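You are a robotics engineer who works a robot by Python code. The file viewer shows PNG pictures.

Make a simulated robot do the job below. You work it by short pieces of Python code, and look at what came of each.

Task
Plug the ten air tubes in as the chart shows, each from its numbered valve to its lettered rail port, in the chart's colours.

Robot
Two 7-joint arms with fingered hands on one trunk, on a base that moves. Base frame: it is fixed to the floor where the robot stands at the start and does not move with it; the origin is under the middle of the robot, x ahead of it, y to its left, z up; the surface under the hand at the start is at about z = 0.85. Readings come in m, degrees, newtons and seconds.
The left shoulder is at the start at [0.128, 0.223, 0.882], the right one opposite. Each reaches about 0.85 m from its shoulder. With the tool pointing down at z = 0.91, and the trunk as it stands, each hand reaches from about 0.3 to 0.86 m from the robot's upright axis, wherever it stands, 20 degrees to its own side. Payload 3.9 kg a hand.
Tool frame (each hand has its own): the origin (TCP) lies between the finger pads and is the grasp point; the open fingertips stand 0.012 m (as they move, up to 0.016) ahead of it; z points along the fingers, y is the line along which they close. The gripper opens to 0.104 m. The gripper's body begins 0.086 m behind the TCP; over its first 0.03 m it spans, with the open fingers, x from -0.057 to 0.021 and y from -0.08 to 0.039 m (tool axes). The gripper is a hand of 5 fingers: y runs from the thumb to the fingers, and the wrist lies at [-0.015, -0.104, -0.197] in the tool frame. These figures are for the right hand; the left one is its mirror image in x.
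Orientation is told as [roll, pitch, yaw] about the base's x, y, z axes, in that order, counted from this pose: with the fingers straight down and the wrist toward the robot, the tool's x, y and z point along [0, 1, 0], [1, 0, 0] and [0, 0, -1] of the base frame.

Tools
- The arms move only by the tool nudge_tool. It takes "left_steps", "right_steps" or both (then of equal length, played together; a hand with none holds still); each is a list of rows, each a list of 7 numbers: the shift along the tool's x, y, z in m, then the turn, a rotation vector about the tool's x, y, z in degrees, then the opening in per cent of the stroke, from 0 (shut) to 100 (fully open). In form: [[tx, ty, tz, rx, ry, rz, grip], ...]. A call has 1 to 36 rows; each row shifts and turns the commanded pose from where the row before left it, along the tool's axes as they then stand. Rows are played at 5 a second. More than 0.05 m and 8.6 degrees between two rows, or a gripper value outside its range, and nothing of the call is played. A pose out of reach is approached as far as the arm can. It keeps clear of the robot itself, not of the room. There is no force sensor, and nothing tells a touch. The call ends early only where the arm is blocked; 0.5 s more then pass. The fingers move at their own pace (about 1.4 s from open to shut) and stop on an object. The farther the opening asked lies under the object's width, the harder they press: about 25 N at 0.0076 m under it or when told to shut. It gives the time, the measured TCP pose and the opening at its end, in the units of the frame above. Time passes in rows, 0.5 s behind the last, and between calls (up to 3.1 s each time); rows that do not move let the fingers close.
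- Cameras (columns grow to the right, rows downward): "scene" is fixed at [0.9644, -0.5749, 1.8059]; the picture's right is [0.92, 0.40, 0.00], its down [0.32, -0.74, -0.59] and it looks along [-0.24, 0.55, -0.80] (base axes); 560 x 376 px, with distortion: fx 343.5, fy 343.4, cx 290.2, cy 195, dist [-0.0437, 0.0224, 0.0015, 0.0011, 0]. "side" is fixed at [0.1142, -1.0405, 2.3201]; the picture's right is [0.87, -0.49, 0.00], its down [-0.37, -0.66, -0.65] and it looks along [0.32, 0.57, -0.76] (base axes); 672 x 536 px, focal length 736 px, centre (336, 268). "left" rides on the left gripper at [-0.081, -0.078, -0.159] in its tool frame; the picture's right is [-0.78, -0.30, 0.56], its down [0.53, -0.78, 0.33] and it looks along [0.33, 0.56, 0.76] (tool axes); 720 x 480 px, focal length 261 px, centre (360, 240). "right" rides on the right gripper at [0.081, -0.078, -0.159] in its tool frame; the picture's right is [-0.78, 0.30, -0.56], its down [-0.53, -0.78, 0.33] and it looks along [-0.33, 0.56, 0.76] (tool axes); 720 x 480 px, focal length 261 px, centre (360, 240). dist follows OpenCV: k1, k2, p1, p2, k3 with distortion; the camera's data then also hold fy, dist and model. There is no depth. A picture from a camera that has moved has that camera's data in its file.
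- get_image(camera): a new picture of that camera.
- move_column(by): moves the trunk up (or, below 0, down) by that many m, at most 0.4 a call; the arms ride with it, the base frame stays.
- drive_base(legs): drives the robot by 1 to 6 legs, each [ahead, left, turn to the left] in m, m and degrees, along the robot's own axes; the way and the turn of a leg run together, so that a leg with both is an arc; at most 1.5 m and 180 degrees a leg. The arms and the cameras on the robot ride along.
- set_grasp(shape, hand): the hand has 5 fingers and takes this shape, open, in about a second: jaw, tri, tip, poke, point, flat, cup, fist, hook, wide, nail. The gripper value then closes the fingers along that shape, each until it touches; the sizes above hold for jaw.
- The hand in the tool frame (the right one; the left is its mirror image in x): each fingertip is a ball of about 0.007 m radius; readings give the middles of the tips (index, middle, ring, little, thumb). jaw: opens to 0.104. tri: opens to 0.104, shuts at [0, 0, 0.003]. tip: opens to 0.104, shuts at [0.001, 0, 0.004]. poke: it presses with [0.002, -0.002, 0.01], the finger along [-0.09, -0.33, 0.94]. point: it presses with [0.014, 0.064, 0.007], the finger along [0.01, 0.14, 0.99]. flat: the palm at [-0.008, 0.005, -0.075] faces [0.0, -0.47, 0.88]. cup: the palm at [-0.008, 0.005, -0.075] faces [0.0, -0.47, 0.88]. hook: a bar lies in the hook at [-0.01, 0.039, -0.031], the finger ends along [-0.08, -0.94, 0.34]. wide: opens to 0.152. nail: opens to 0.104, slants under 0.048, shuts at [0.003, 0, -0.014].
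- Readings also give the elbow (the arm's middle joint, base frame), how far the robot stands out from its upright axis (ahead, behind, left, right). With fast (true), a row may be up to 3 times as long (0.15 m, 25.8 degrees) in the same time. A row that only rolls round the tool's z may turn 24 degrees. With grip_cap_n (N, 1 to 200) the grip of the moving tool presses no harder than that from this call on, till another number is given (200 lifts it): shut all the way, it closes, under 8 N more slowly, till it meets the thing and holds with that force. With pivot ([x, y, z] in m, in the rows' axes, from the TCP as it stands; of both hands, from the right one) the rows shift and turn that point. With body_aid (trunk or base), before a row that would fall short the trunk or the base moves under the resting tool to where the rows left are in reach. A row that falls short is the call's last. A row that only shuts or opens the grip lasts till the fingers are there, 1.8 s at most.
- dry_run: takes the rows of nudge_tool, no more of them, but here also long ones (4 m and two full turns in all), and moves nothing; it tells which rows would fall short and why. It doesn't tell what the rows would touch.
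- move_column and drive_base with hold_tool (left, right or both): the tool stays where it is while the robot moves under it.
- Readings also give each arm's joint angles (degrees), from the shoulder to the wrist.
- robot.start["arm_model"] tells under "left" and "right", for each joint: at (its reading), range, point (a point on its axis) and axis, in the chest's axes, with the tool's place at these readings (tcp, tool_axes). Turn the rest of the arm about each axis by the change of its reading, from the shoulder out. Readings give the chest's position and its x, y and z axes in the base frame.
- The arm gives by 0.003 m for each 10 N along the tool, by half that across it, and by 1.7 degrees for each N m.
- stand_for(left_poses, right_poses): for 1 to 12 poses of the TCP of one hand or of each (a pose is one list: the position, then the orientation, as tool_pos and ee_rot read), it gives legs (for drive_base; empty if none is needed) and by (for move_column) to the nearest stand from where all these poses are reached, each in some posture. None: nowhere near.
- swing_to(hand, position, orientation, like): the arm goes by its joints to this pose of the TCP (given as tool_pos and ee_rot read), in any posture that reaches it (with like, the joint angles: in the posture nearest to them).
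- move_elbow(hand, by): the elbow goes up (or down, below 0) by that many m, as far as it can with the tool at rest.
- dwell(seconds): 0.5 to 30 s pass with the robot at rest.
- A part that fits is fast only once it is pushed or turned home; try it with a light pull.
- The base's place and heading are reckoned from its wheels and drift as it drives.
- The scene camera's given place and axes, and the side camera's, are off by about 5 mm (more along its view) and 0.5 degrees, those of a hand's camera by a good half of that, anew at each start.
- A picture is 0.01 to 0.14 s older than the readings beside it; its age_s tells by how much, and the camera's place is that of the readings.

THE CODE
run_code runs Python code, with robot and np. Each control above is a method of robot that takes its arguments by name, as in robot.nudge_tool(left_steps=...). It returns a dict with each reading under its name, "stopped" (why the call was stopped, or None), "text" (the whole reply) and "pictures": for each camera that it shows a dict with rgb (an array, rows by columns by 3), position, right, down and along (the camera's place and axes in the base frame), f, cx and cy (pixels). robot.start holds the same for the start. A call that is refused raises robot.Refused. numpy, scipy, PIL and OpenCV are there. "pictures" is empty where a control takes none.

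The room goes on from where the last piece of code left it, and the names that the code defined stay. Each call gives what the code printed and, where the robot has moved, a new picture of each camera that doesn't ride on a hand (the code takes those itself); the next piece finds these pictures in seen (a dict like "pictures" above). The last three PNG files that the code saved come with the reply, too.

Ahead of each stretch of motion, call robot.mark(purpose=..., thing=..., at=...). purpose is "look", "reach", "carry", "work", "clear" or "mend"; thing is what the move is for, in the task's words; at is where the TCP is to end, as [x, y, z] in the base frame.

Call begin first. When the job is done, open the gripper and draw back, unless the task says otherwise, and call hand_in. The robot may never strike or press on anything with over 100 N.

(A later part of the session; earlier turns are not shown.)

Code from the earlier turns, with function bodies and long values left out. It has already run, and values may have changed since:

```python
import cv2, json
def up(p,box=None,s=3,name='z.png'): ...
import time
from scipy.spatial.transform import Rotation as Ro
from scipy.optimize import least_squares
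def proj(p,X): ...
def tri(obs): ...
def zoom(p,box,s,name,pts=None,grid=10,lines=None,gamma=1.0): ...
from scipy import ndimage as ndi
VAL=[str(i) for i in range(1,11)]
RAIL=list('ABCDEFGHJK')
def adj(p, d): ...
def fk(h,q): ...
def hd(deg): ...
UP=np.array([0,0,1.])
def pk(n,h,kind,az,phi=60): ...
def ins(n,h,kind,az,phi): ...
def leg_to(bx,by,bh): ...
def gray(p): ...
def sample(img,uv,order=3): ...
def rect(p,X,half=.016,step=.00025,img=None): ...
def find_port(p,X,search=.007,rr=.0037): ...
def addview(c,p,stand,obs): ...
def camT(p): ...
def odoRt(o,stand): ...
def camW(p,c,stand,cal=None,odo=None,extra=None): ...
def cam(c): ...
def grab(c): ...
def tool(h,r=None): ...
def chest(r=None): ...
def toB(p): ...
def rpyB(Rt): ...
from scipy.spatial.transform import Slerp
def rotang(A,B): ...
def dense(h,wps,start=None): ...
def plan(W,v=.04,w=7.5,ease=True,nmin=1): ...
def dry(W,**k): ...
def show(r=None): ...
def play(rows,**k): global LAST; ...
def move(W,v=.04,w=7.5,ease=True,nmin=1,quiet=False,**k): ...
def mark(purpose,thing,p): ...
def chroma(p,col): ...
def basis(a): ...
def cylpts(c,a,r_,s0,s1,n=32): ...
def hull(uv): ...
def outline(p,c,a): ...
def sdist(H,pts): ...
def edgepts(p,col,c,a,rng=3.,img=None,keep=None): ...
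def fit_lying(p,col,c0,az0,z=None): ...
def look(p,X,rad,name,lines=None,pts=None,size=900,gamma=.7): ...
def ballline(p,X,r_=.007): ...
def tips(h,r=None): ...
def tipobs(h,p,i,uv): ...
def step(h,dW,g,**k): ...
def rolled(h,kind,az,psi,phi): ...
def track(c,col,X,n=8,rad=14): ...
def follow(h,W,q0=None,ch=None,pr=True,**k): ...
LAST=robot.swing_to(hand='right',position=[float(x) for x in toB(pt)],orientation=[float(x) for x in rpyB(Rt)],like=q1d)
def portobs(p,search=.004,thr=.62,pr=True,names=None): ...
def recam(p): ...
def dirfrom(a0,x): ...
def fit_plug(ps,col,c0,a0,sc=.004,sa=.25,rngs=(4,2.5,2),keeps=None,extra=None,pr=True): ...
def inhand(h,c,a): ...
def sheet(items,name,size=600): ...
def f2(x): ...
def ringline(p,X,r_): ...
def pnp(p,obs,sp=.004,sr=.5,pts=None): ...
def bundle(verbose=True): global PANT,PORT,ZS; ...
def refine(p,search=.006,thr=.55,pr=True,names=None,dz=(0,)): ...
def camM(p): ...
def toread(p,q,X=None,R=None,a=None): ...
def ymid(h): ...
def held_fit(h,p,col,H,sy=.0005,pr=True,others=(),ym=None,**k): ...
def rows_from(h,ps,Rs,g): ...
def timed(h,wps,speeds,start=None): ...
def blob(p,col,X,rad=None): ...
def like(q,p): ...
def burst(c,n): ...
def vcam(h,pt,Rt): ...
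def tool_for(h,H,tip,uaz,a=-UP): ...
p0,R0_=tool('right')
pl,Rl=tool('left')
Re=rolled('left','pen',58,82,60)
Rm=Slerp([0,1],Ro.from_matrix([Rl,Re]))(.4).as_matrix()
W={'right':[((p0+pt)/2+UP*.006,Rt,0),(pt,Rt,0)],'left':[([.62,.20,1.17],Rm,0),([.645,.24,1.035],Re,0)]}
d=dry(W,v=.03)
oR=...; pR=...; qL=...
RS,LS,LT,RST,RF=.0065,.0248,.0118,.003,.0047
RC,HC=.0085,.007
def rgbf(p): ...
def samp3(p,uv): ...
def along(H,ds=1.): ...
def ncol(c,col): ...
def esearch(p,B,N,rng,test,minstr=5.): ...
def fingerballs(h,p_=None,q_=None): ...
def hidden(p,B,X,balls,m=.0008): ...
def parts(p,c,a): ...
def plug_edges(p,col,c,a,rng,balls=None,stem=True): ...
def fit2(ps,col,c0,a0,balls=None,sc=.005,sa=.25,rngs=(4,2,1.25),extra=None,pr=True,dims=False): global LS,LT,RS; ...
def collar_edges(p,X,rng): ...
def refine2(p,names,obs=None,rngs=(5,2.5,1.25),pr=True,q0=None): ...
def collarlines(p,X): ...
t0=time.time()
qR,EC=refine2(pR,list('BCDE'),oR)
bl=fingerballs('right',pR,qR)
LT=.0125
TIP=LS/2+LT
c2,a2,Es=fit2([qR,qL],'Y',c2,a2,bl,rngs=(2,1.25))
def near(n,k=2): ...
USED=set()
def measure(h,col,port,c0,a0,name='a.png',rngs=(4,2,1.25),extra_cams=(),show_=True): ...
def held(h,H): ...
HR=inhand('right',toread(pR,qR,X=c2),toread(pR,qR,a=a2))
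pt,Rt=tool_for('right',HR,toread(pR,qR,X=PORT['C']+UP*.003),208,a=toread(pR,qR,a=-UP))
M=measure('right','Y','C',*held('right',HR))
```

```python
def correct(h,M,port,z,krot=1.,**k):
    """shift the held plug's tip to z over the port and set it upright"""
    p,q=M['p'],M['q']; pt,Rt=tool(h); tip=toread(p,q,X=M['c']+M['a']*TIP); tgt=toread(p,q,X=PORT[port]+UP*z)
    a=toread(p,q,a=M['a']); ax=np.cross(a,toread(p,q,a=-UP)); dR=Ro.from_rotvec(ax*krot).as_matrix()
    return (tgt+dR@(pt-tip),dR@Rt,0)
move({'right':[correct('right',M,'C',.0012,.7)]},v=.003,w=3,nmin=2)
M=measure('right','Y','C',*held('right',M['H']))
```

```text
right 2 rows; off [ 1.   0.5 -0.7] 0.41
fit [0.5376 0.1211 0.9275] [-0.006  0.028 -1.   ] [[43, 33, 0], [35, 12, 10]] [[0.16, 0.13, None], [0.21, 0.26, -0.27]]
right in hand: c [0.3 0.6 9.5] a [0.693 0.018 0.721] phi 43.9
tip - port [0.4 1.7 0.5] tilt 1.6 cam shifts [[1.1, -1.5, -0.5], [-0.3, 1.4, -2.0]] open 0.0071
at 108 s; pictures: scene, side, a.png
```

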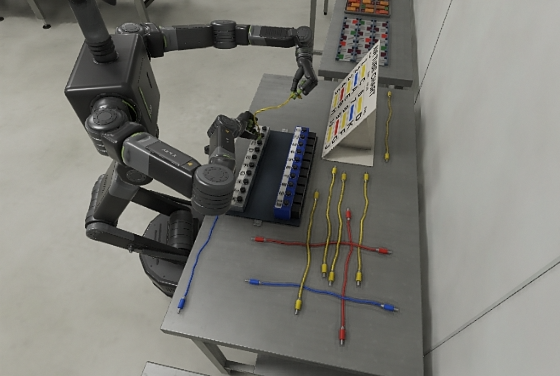

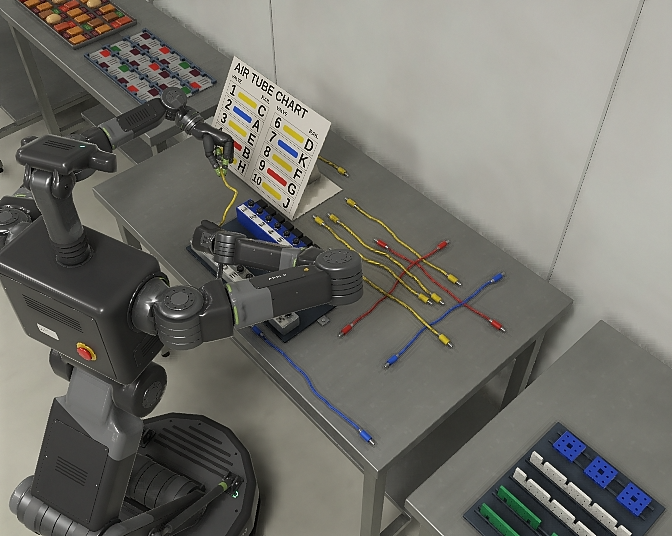

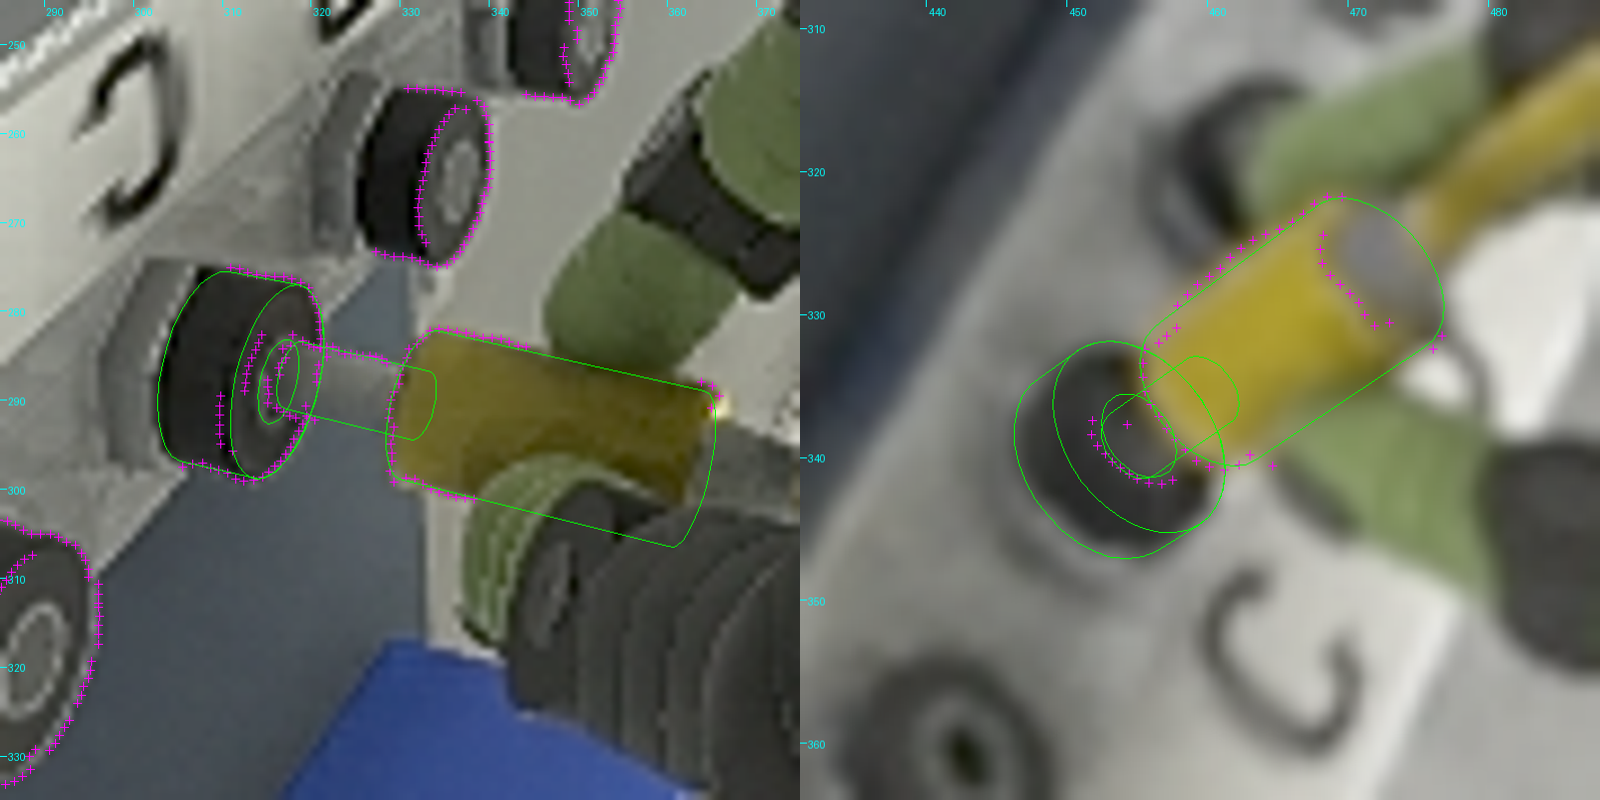

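```python
p0,_=tool('right'); mark('work','yellow air tube into port C',p0-UP*.013)
play({'right':[step('right',[-.0005,-.001,0],0),step('right',[0,0,-.0015],0),step('right',[0,0,-.002],0),step('right',[0,0,-.0025],0)]})
print('moved',((tool('right')[0]-p0)*1e3).round(1))
M=measure('right','Y','C',*held('right',M['H']),rngs=(2,1.25))
```

```text
moved [-0.1  0.  -4.6]
fit [0.5374 0.1212 0.924 ] [ 0.016 -0.005 -1.   ] [[41, 37, 0], [35, 5, 11]] [[0.08, 0.1, None], [0.37, -0.68, -0.23]]
right in hand: c [-0.3 -0.5  8.8] a [ 0.694 -0.02   0.72 ] phi 43.9
tip - port [ 0.7  1.  -3. ] tilt 1.0 cam shifts [[0.8, -0.6, -0.0], [-0.5, 1.5, -1.7]] open 0.007
at 109 s; pictures: scene, side, a.png
```

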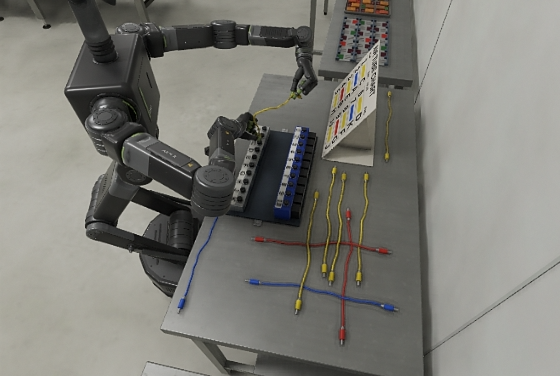

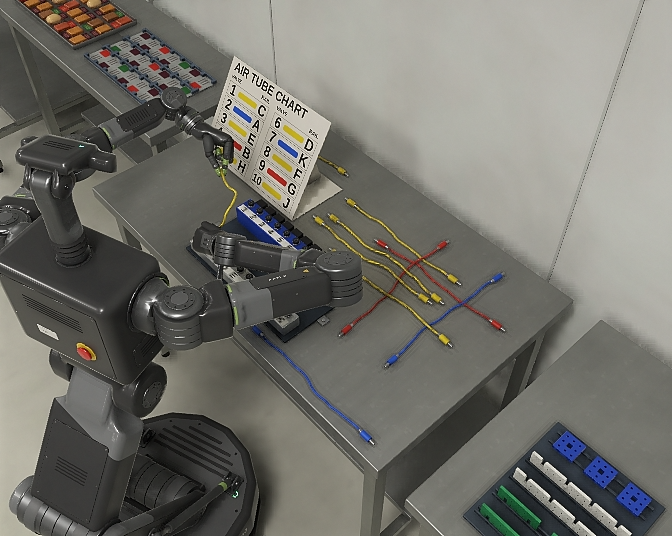

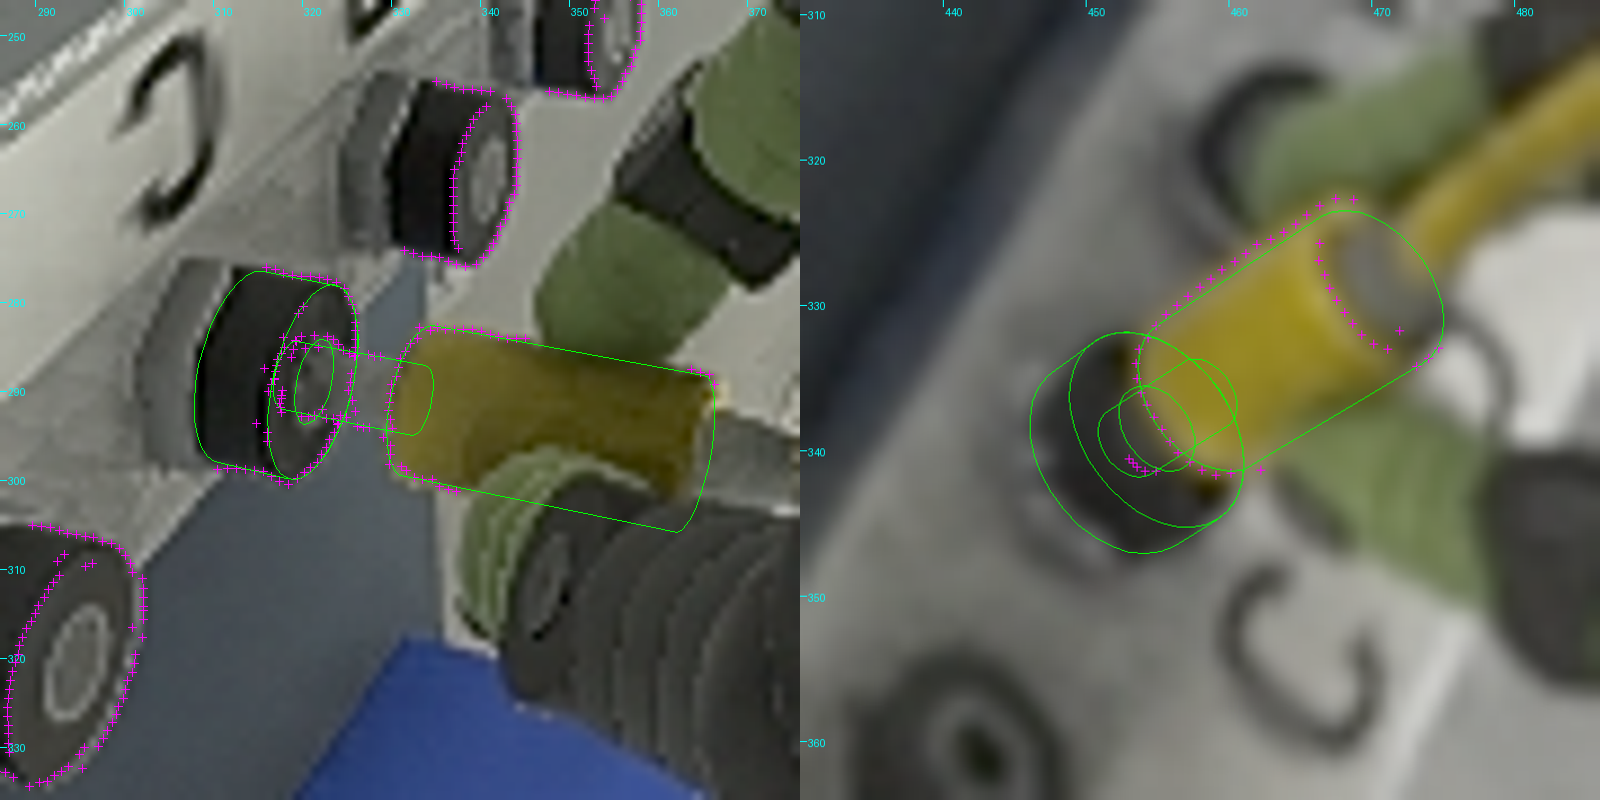

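```python
p0,_=tool('right')
play({'right':[step('right',[-.0002,-.0003,-.002],0)]*3},grip_cap_n=25)
print('moved',((tool('right')[0]-p0)*1e3).round(1))
M=measure('right','Y','C',*held('right',M['H']),rngs=(3,2,1.25))
```

```text
moved [-0.7 -1.5 -7.3]
fit [0.5382 0.1174 0.9169] [ 0.046  0.082 -0.996] [[3, 15, 0], [21, 0, 3]] [[0.03, -0.07, None], [0.09, None, -0.08]]
right in hand: c [ 0.1 -1.9  9.5] a [0.639 0.046 0.768] phi 39.8
tip - port [  2.3  -0.6 -10. ] tilt 5.4 cam shifts [[1.5, -1.6, 1.1], [0.2, 1.3, -0.5]] open 0.0023
at 110 s; pictures: scene, side, a.png
```

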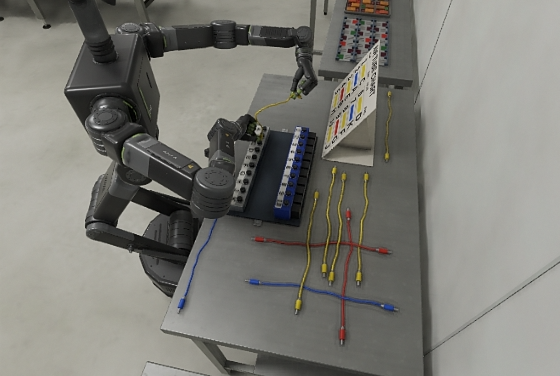

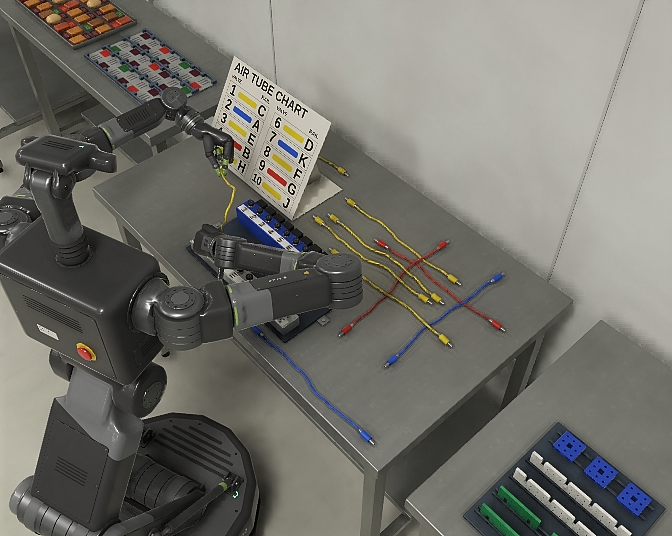

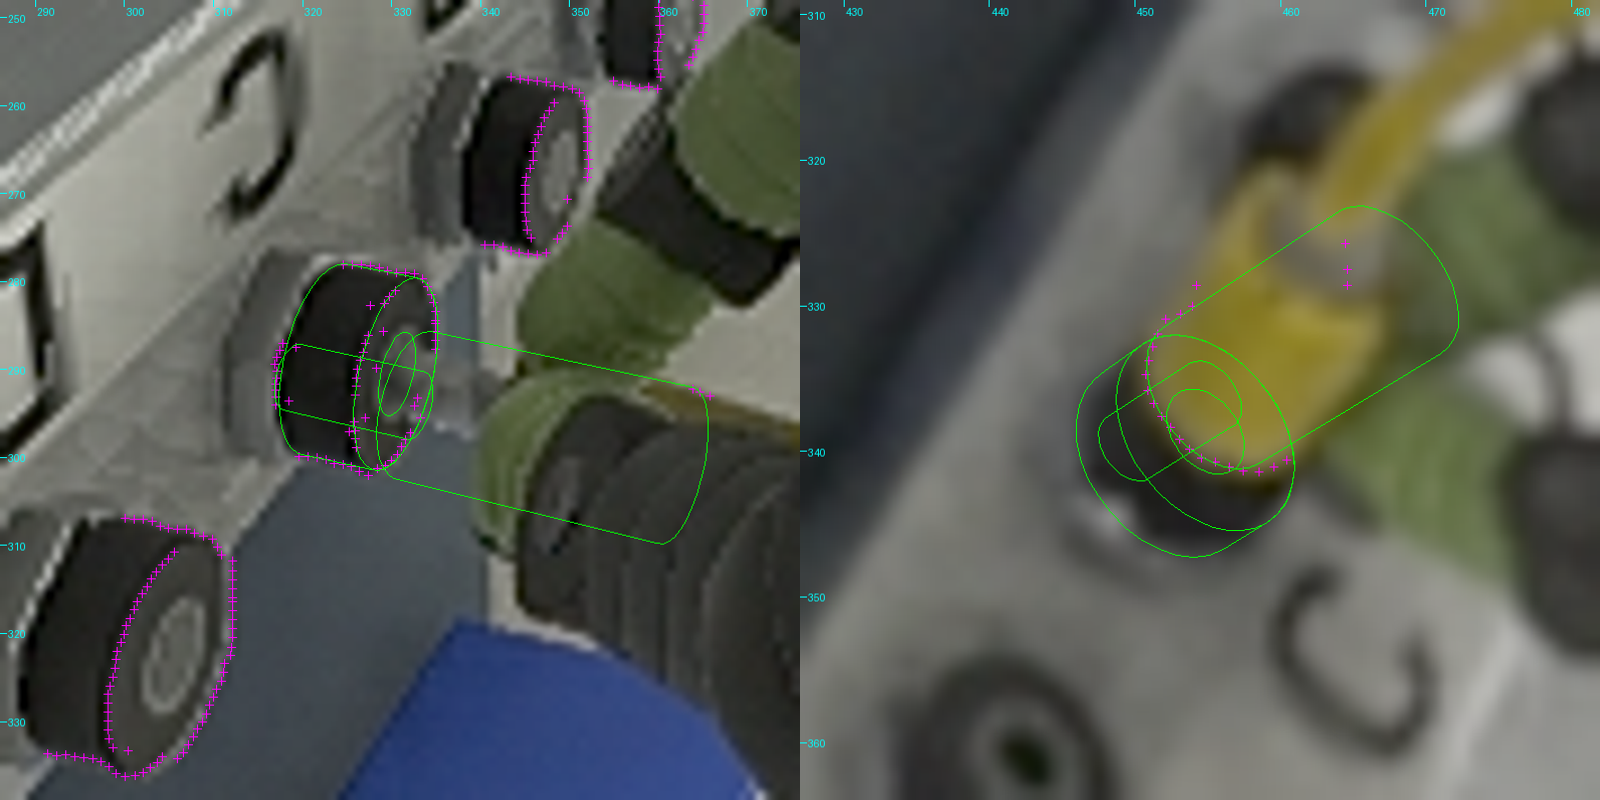

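```python
show(); print(LAST['right_fingertips'])
qR,qL=M['Q']; pR=M['p']; bl=fingerballs('right',pR,qR)
pC=grab('scene');pS=grab('side')
a0=-np.array([.3,.12,1.]); a0/=np.linalg.norm(a0); c0=PORT['C']-a0*(TIP-.003)
c,a,Es=fit2([qL,qR],'Y',c0,a0,bl,rngs=(3,2,1.25),extra=lambda c,a:(c+a*(TIP-.003)-PORT['C'])[:2]/.0005); print((c+a*TIP-PORT['C'])*1e3); inhand('right',toread(pR,qR,X=c),toread(pR,qR,a=a))
T=[toread(qR,pR,X=t) for t in tips('right')]
sheet([(qR,c,50,outline(qR,c,a)+[ballline(qR,T[0]),ballline(qR,T[4])],None),(qL,c,28,outline(qL,c,a)+[ballline(qL,T[0]),ballline(qL,T[4])],None)],'a.png',950)
sheet([(pC,c,20,None,None),(pS,c,25,None,None)],'b.png',700); up(qL,None,2,'c.png')
```

```text
left: p [0.645  0.2391 1.0334] open 0.0 q [79.5, 23.4, -71.4, 46.4, 132.0, -79.8, -16.9] elbow [0.339 0.421 1.14 ]
right: p [0.5304 0.1174 0.923 ] open 0.0023 q [84.0, 42.2, -108.6, 128.8, 20.2, -36.3, 6.4] elbow [ 0.546 -0.318  1.156]
t 109.9 stopped None chest z 1.1961
[[0.0024, 0.0048, 0.0032], [-0.0073, -0.0041, -0.0475], [-0.0248, -0.0071, -0.056], [-0.0359, -0.0075, -0.0625], [-0.0001, -0.0102, 0.0039]]
fit [0.5411 0.1213 0.9204] [-0.185 -0.05  -0.981] [[42, 0, 9], [1, 19, 0]] [[0.21, None, -0.01], [0.74, 0.3, None]]
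[-0.6208 -0.0805 -6.1349]
right in hand: c [-5.5  0.  10. ] a [0.819 0.042 0.572] phi 55.1
at 110 s; pictures: a.png, b.png, c.png
```

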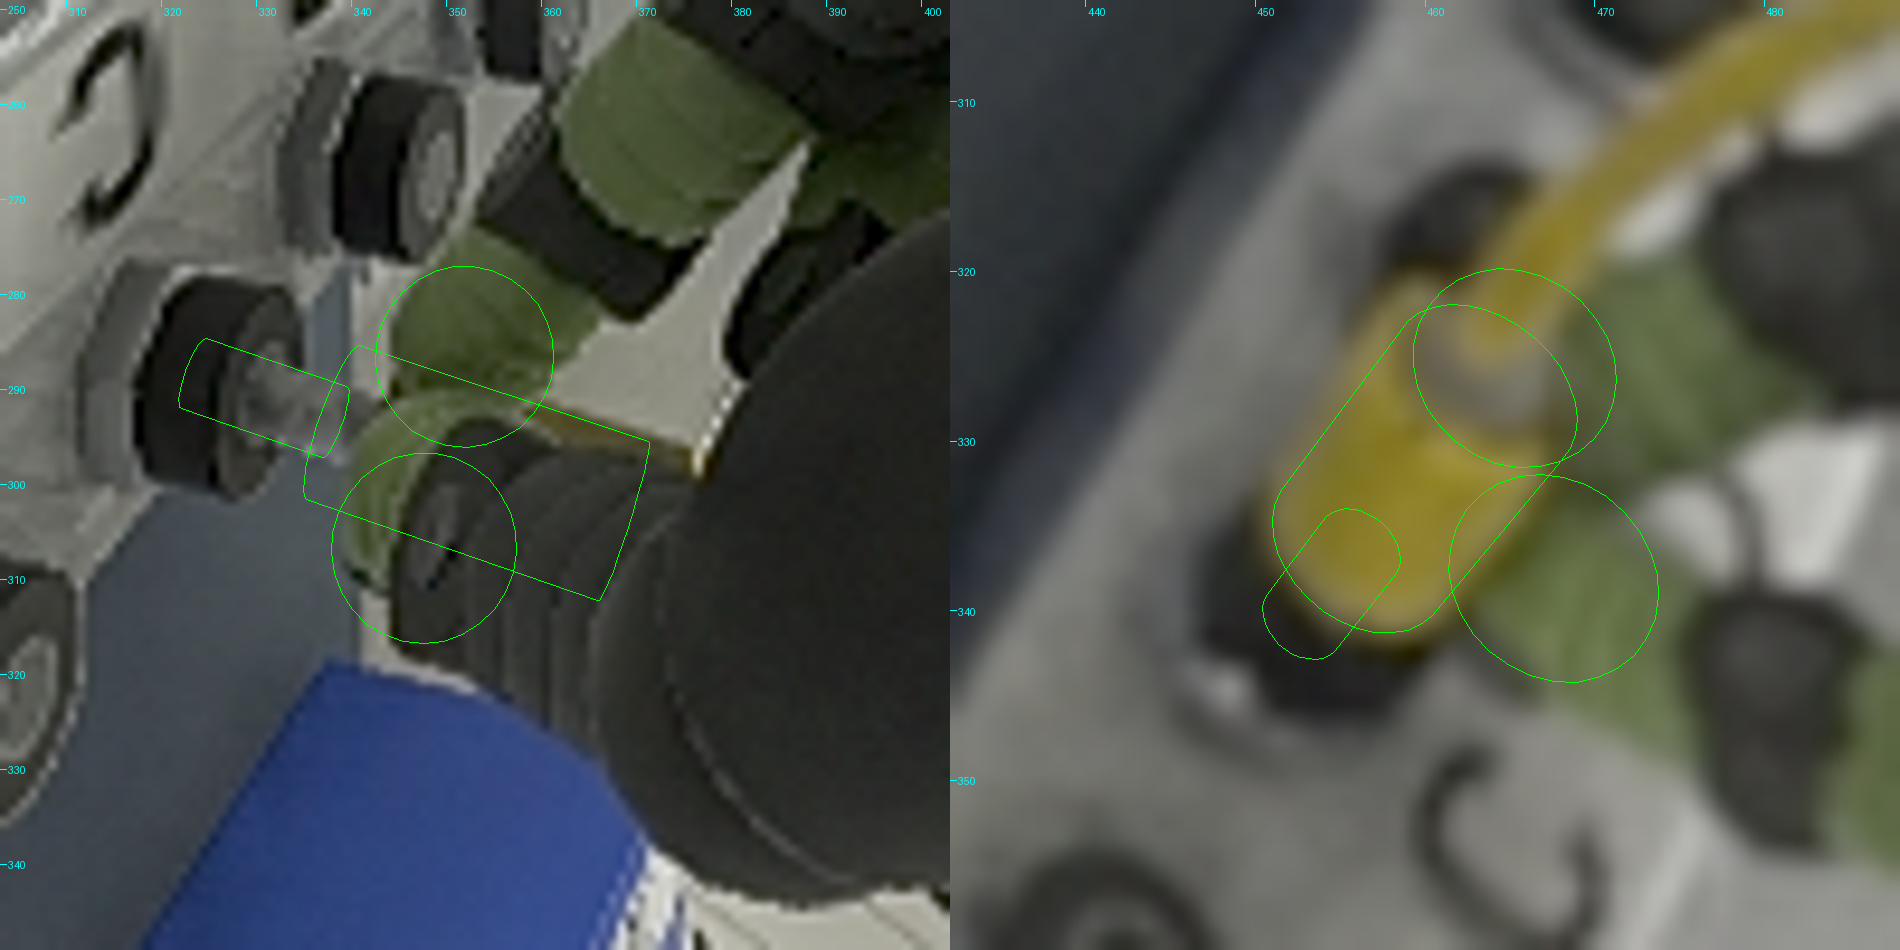

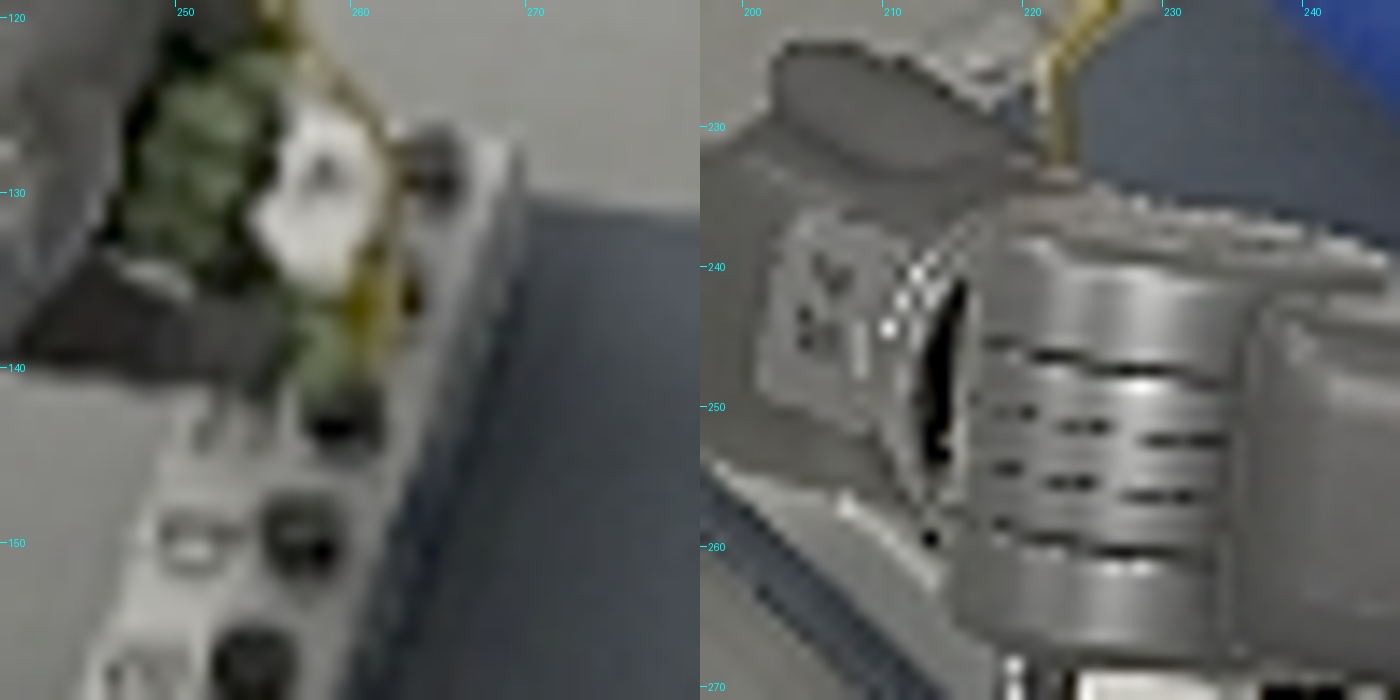

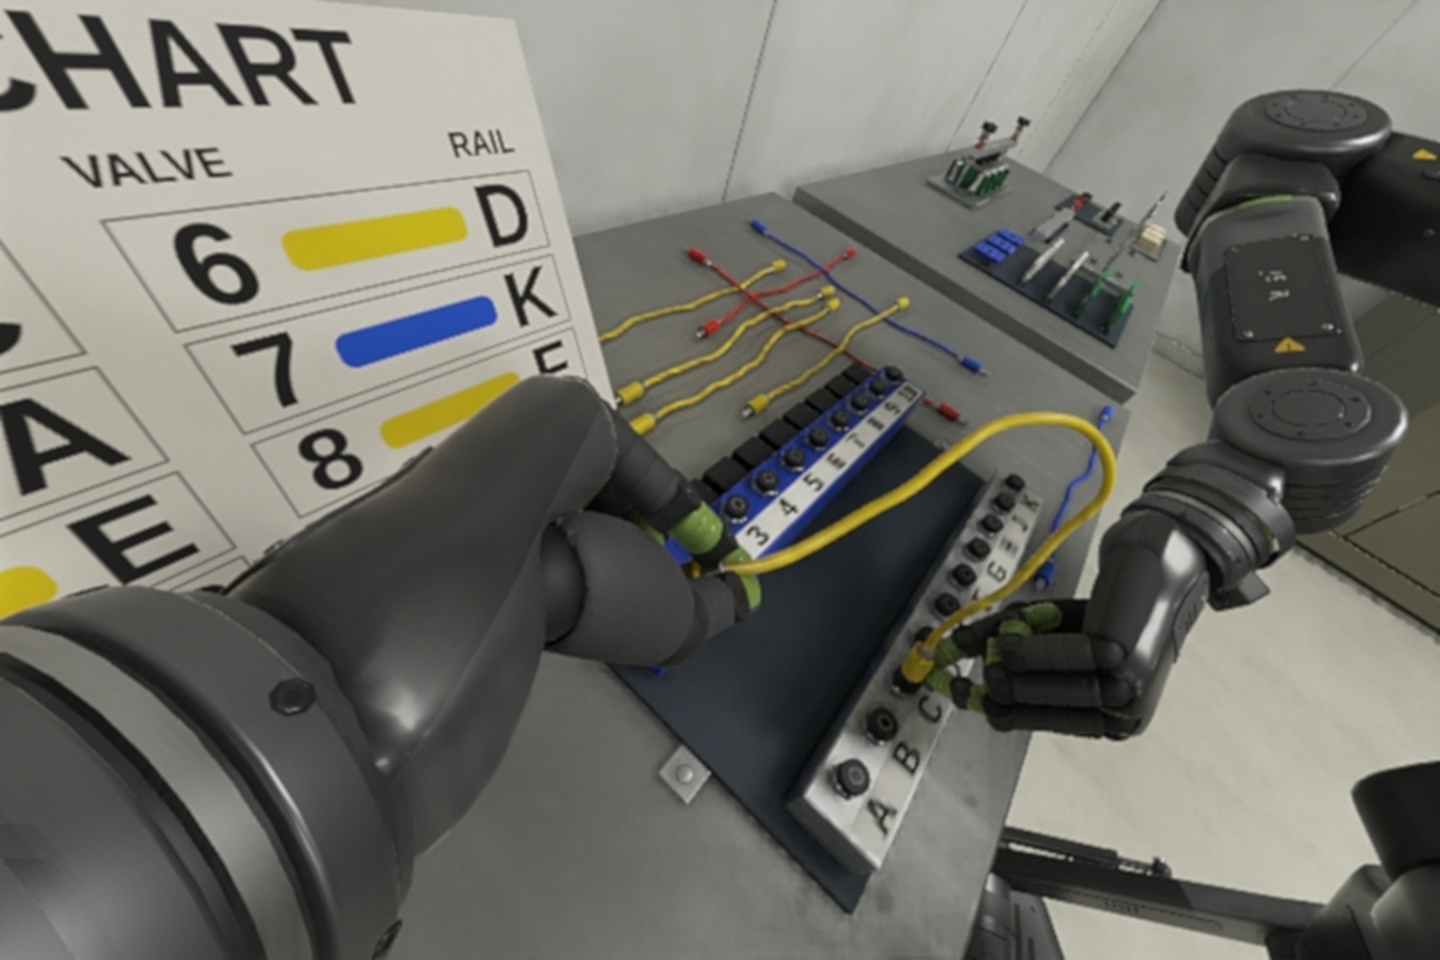

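```python
p0,R0_=tool('right'); uh=hd(208)
mark('mend','yellow air tube at port C (grip anew)',p0-uh*.006+UP*.003)
play({'right':[step('right',UP*.001,19),step('right',-uh*.003+UP*.001,21),step('right',-uh*.003+UP*.001,21)]}); show(); print(LAST['right_fingertips'][0],LAST['right_fingertips'][4])
a0=-np.array([.15,.06,1.]); a0/=np.linalg.norm(a0); c0=PORT['C']-a0*(TIP-.003)
M=measure('right','Y','C',c0,a0,rngs=(6,3,2,1.25))
```

```text
left: p [0.6451 0.2394 1.0333] open 0.0 q [79.5, 23.5, -71.4, 46.6, 131.9, -79.7, -16.8] elbow [0.339 0.421 1.14 ]
right: p [0.5363 0.1211 0.9266] open 0.0245 q [84.9, 41.8, -108.6, 127.9, 21.4, -35.6, 6.0] elbow [ 0.551 -0.314  1.161]
t 111.9 stopped None chest z 1.1961
[-0.0001, 0.0177, 0.0033] [-0.0005, -0.0189, 0.0031]
fit [0.5317 0.11   0.9232] [-0.118 -0.021 -0.993] [[72, 23, 0], [37, 4, 0]] [[0.11, 0.06, None], [-0.02, -0.23, None]]
right in hand: c [ 9.3 -6.5 -4.3] a [0.775 0.033 0.631] phi 50.8
tip - port [ -8.3 -10.6  -3.7] tilt 6.9 cam shifts [[1.0, -0.9, 0.2], [-0.2, 1.0, -0.5]] open 0.0245
at 112 s; pictures: scene, side, a.png
```

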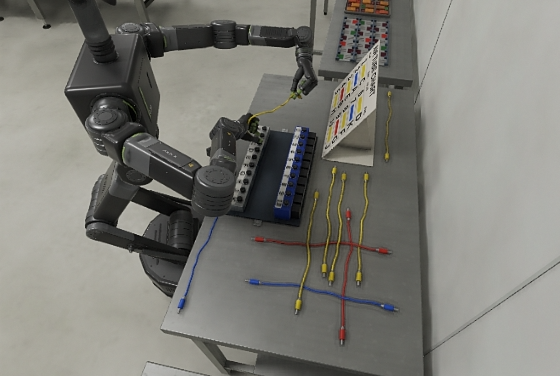

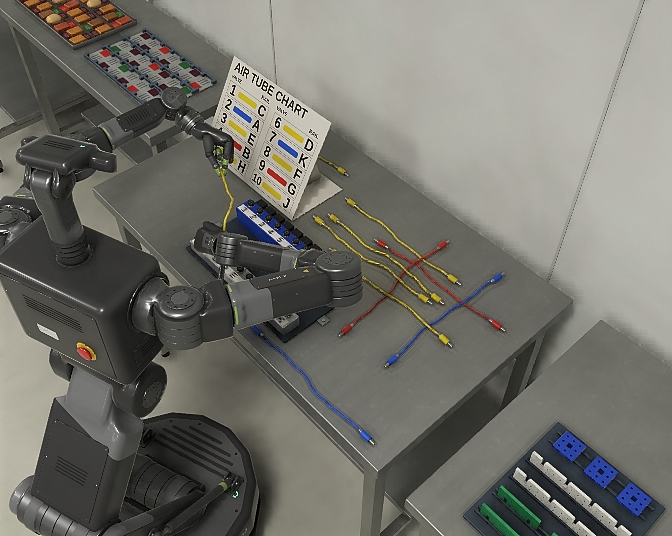

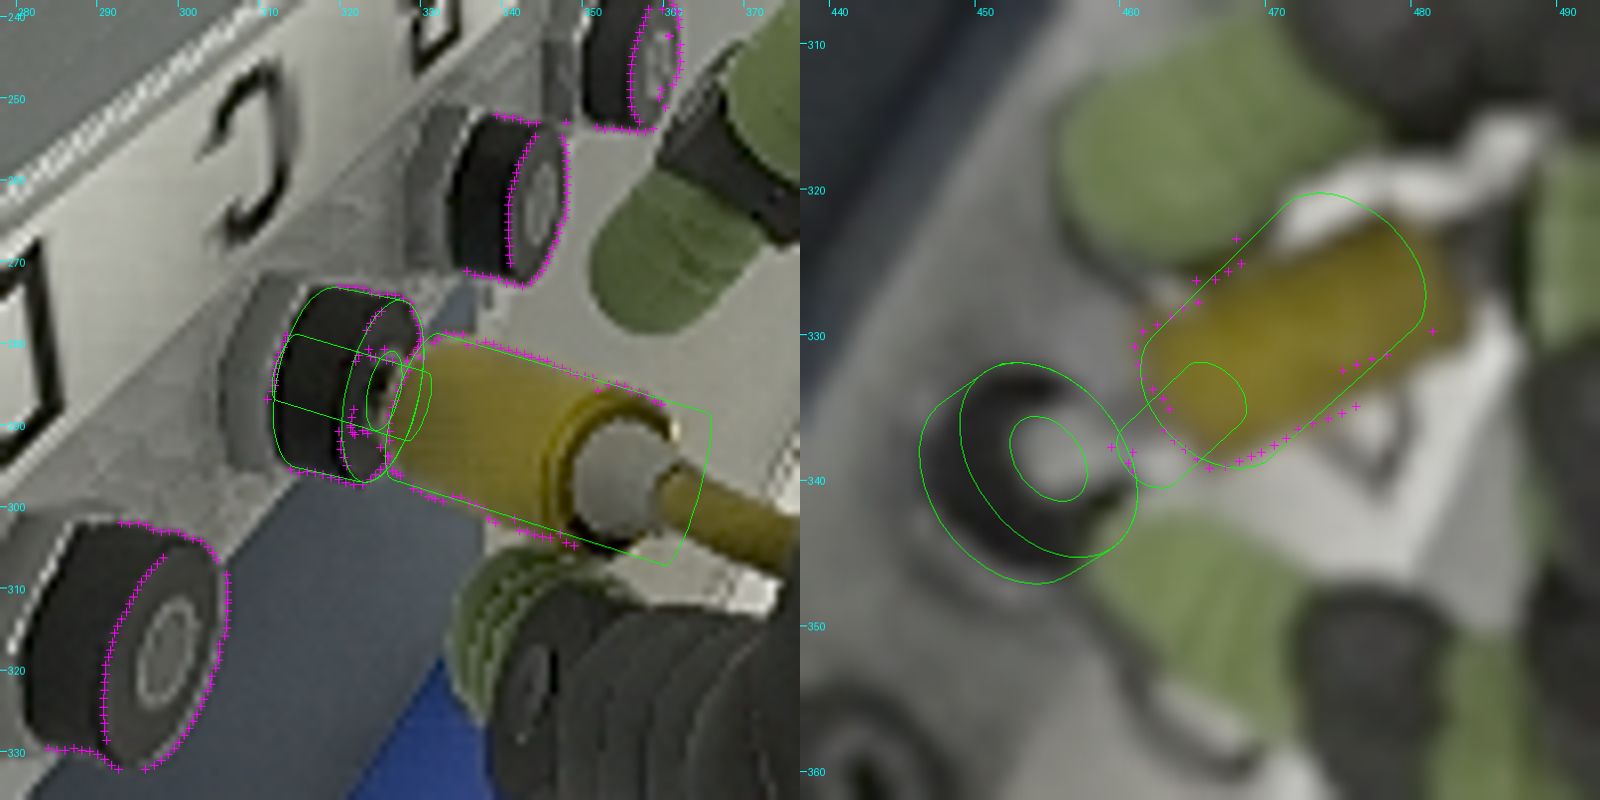

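```python
qR,qL=M['Q']; pR=M['p']; bl=fingerballs('right',pR,qR)
t_=np.radians(38); a0=-(np.cos(t_)*UP+np.sin(t_)*hd(229)); c0=PORT['C']-a0*(TIP-.001)
c,a,Es=fit2([qR,qL],'Y',c0,a0,bl,rngs=(4,3,2,1.25)); print((c+a*TIP-PORT['C'])*1e3,np.degrees(np.arccos(-a[2]))); inhand('right',toread(pR,qR,X=c),toread(pR,qR,a=a))
T=[toread(qR,pR,X=t) for t in tips('right')]
sheet([(qR,c,50,outline(qR,c,a)+[ballline(qR,T[0]),ballline(qR,T[4])],Es[0]),(qL,c,28,outline(qL,c,a)+[ballline(qL,T[0]),ballline(qL,T[4])],Es[1])],'a.png',950)
up(qL,(330,160,660,400),4,'c.png')
```

```text
fit [0.5297 0.1077 0.9222] [ 0.252  0.482 -0.839] [[74, 17, 19], [51, 25, 0]] [[0.14, -0.08, -0.13], [-0.05, 0.45, None]]
[-1.0715 -0.3978 -0.7681] 32.955760050131566
right in hand: c [12.  -7.5 -5.6] a [0.263 0.295 0.919] phi 16.0
at 112 s; pictures: a.png, c.png
```

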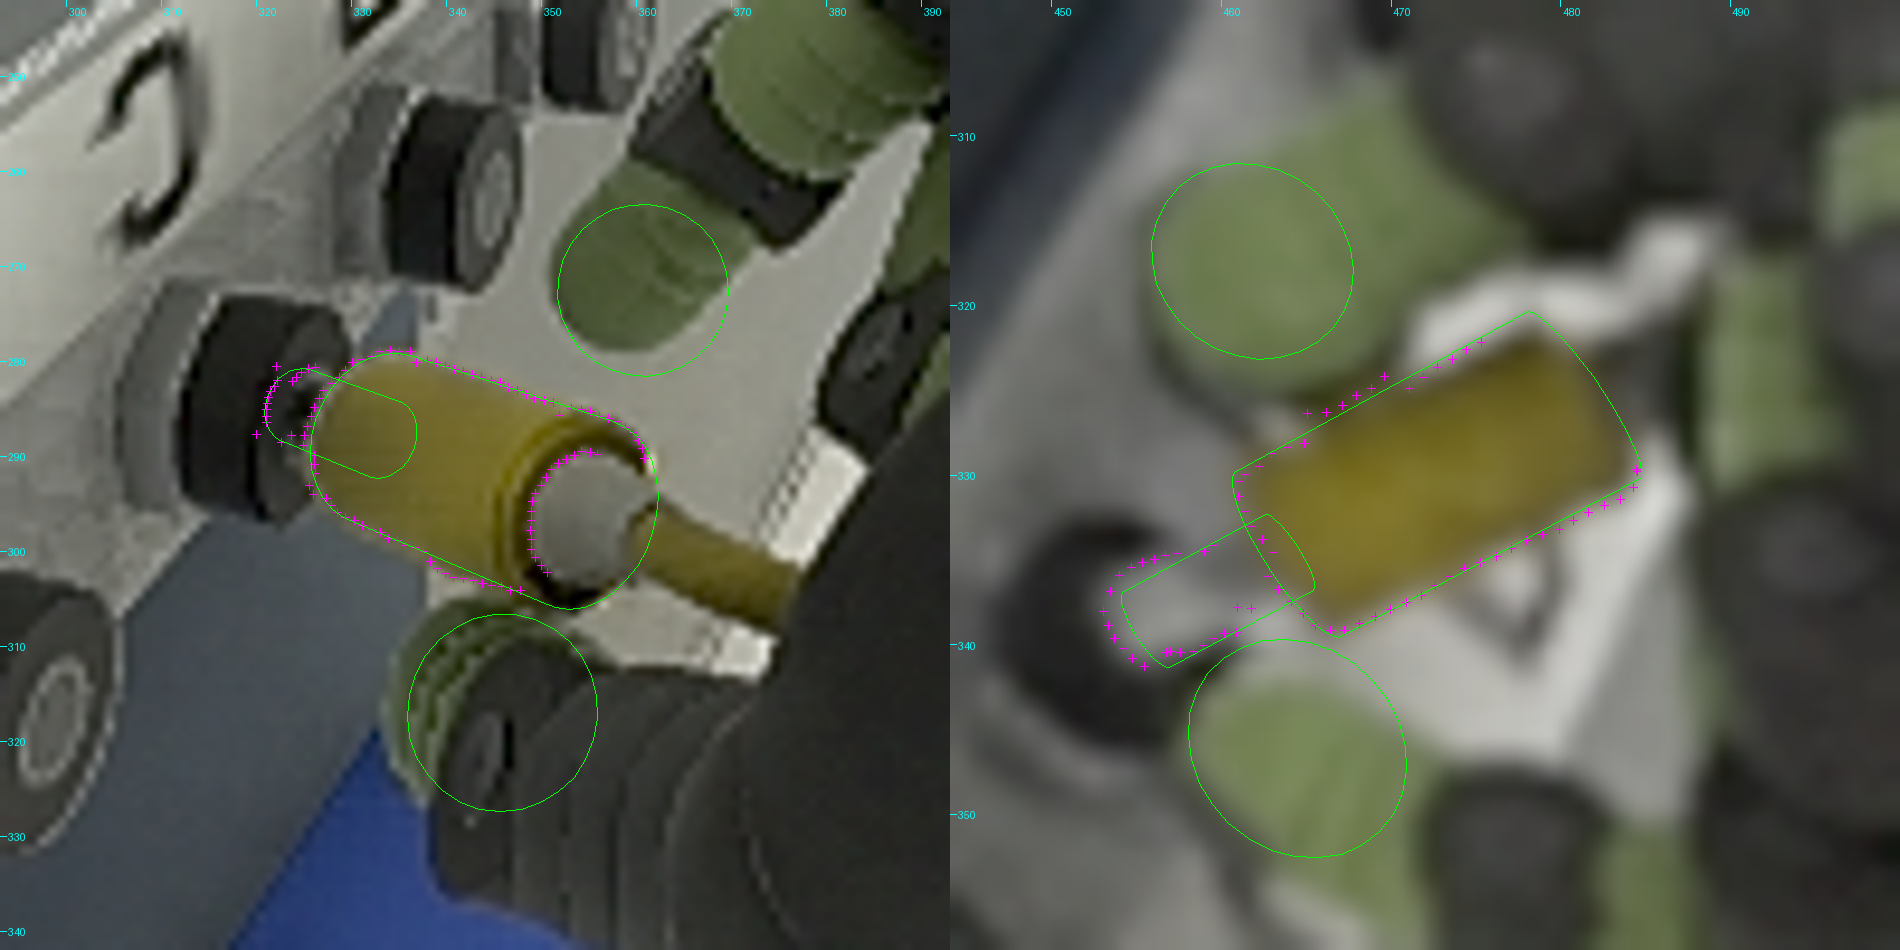

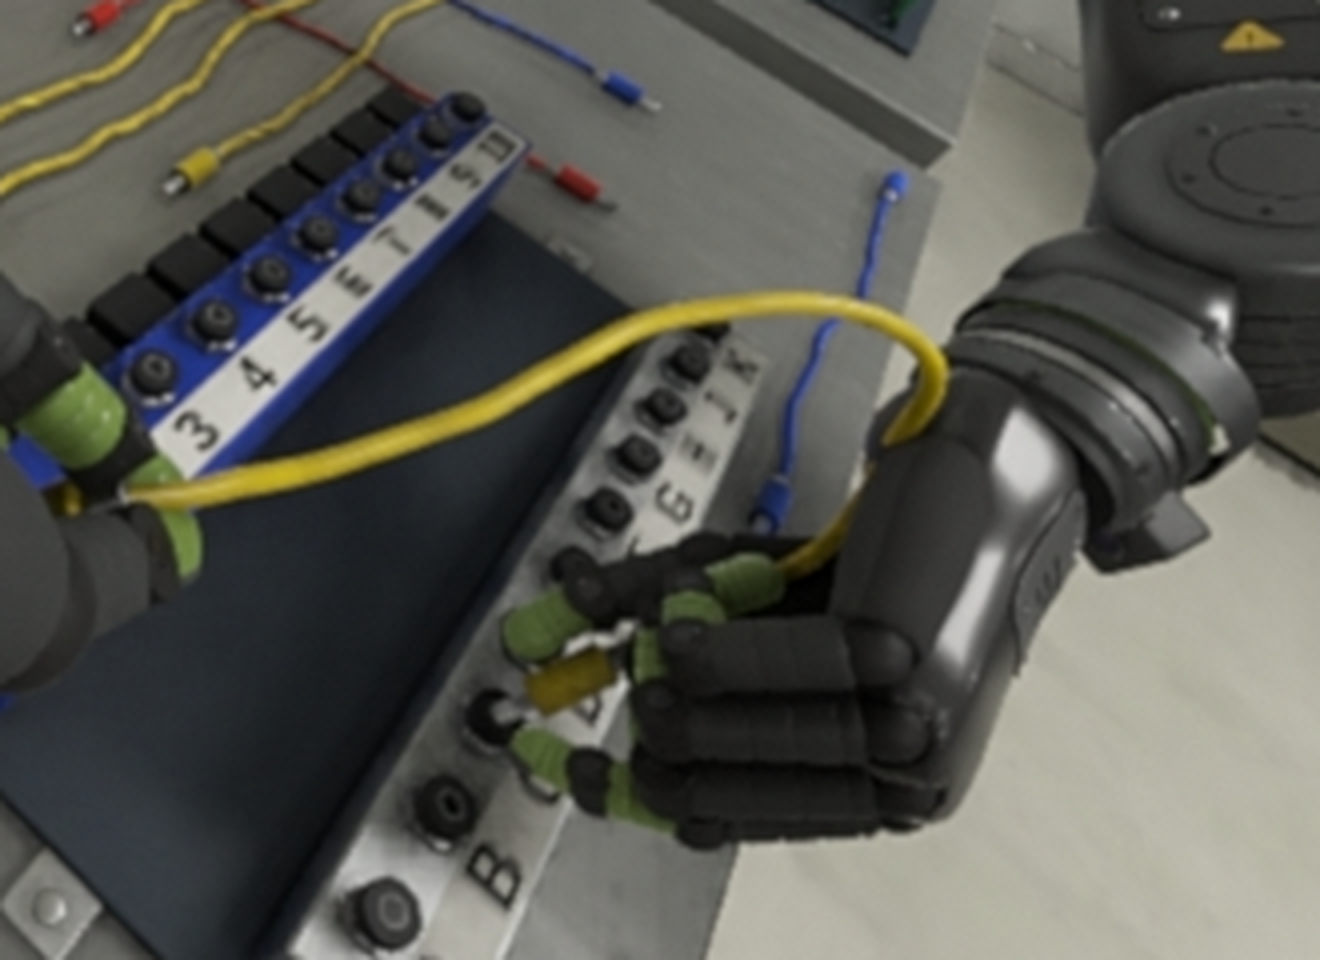

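```python
pt,Rt=tool('right')
for nm,a_,b_,ref in [('index',(359.7,270.6),(464.2,348.3),(0,.0180,.0038)),('thumb',(344.5,315),(462.3,318.8),(0,-.0192,.003))]:
    X,e=tri([(qR,np.array(a_)),(qL,np.array(b_))]); x=Rt.T@(toread(pR,qR,X=X)-pt); print(nm,(x*1e3).round(1),((x-ref)*1e3).round(1),e.round(1))
zoom(qR,(325,245,395,335),12,'a.png',gamma=.5); zoom(qL,(445,300,500,365),16,'b.png',gamma=.8)
```

```text
index [ 0.9 19.4  4.1] [0.9 1.4 0.3] [ 0.  -0.3 -0.1 -0.4]
thumb [  1.1 -18.1   3. ] [ 1.1  1.1 -0. ] [-0.  -0.1 -0.  -0.2]
at 112 s; pictures: a.png, b.png
```

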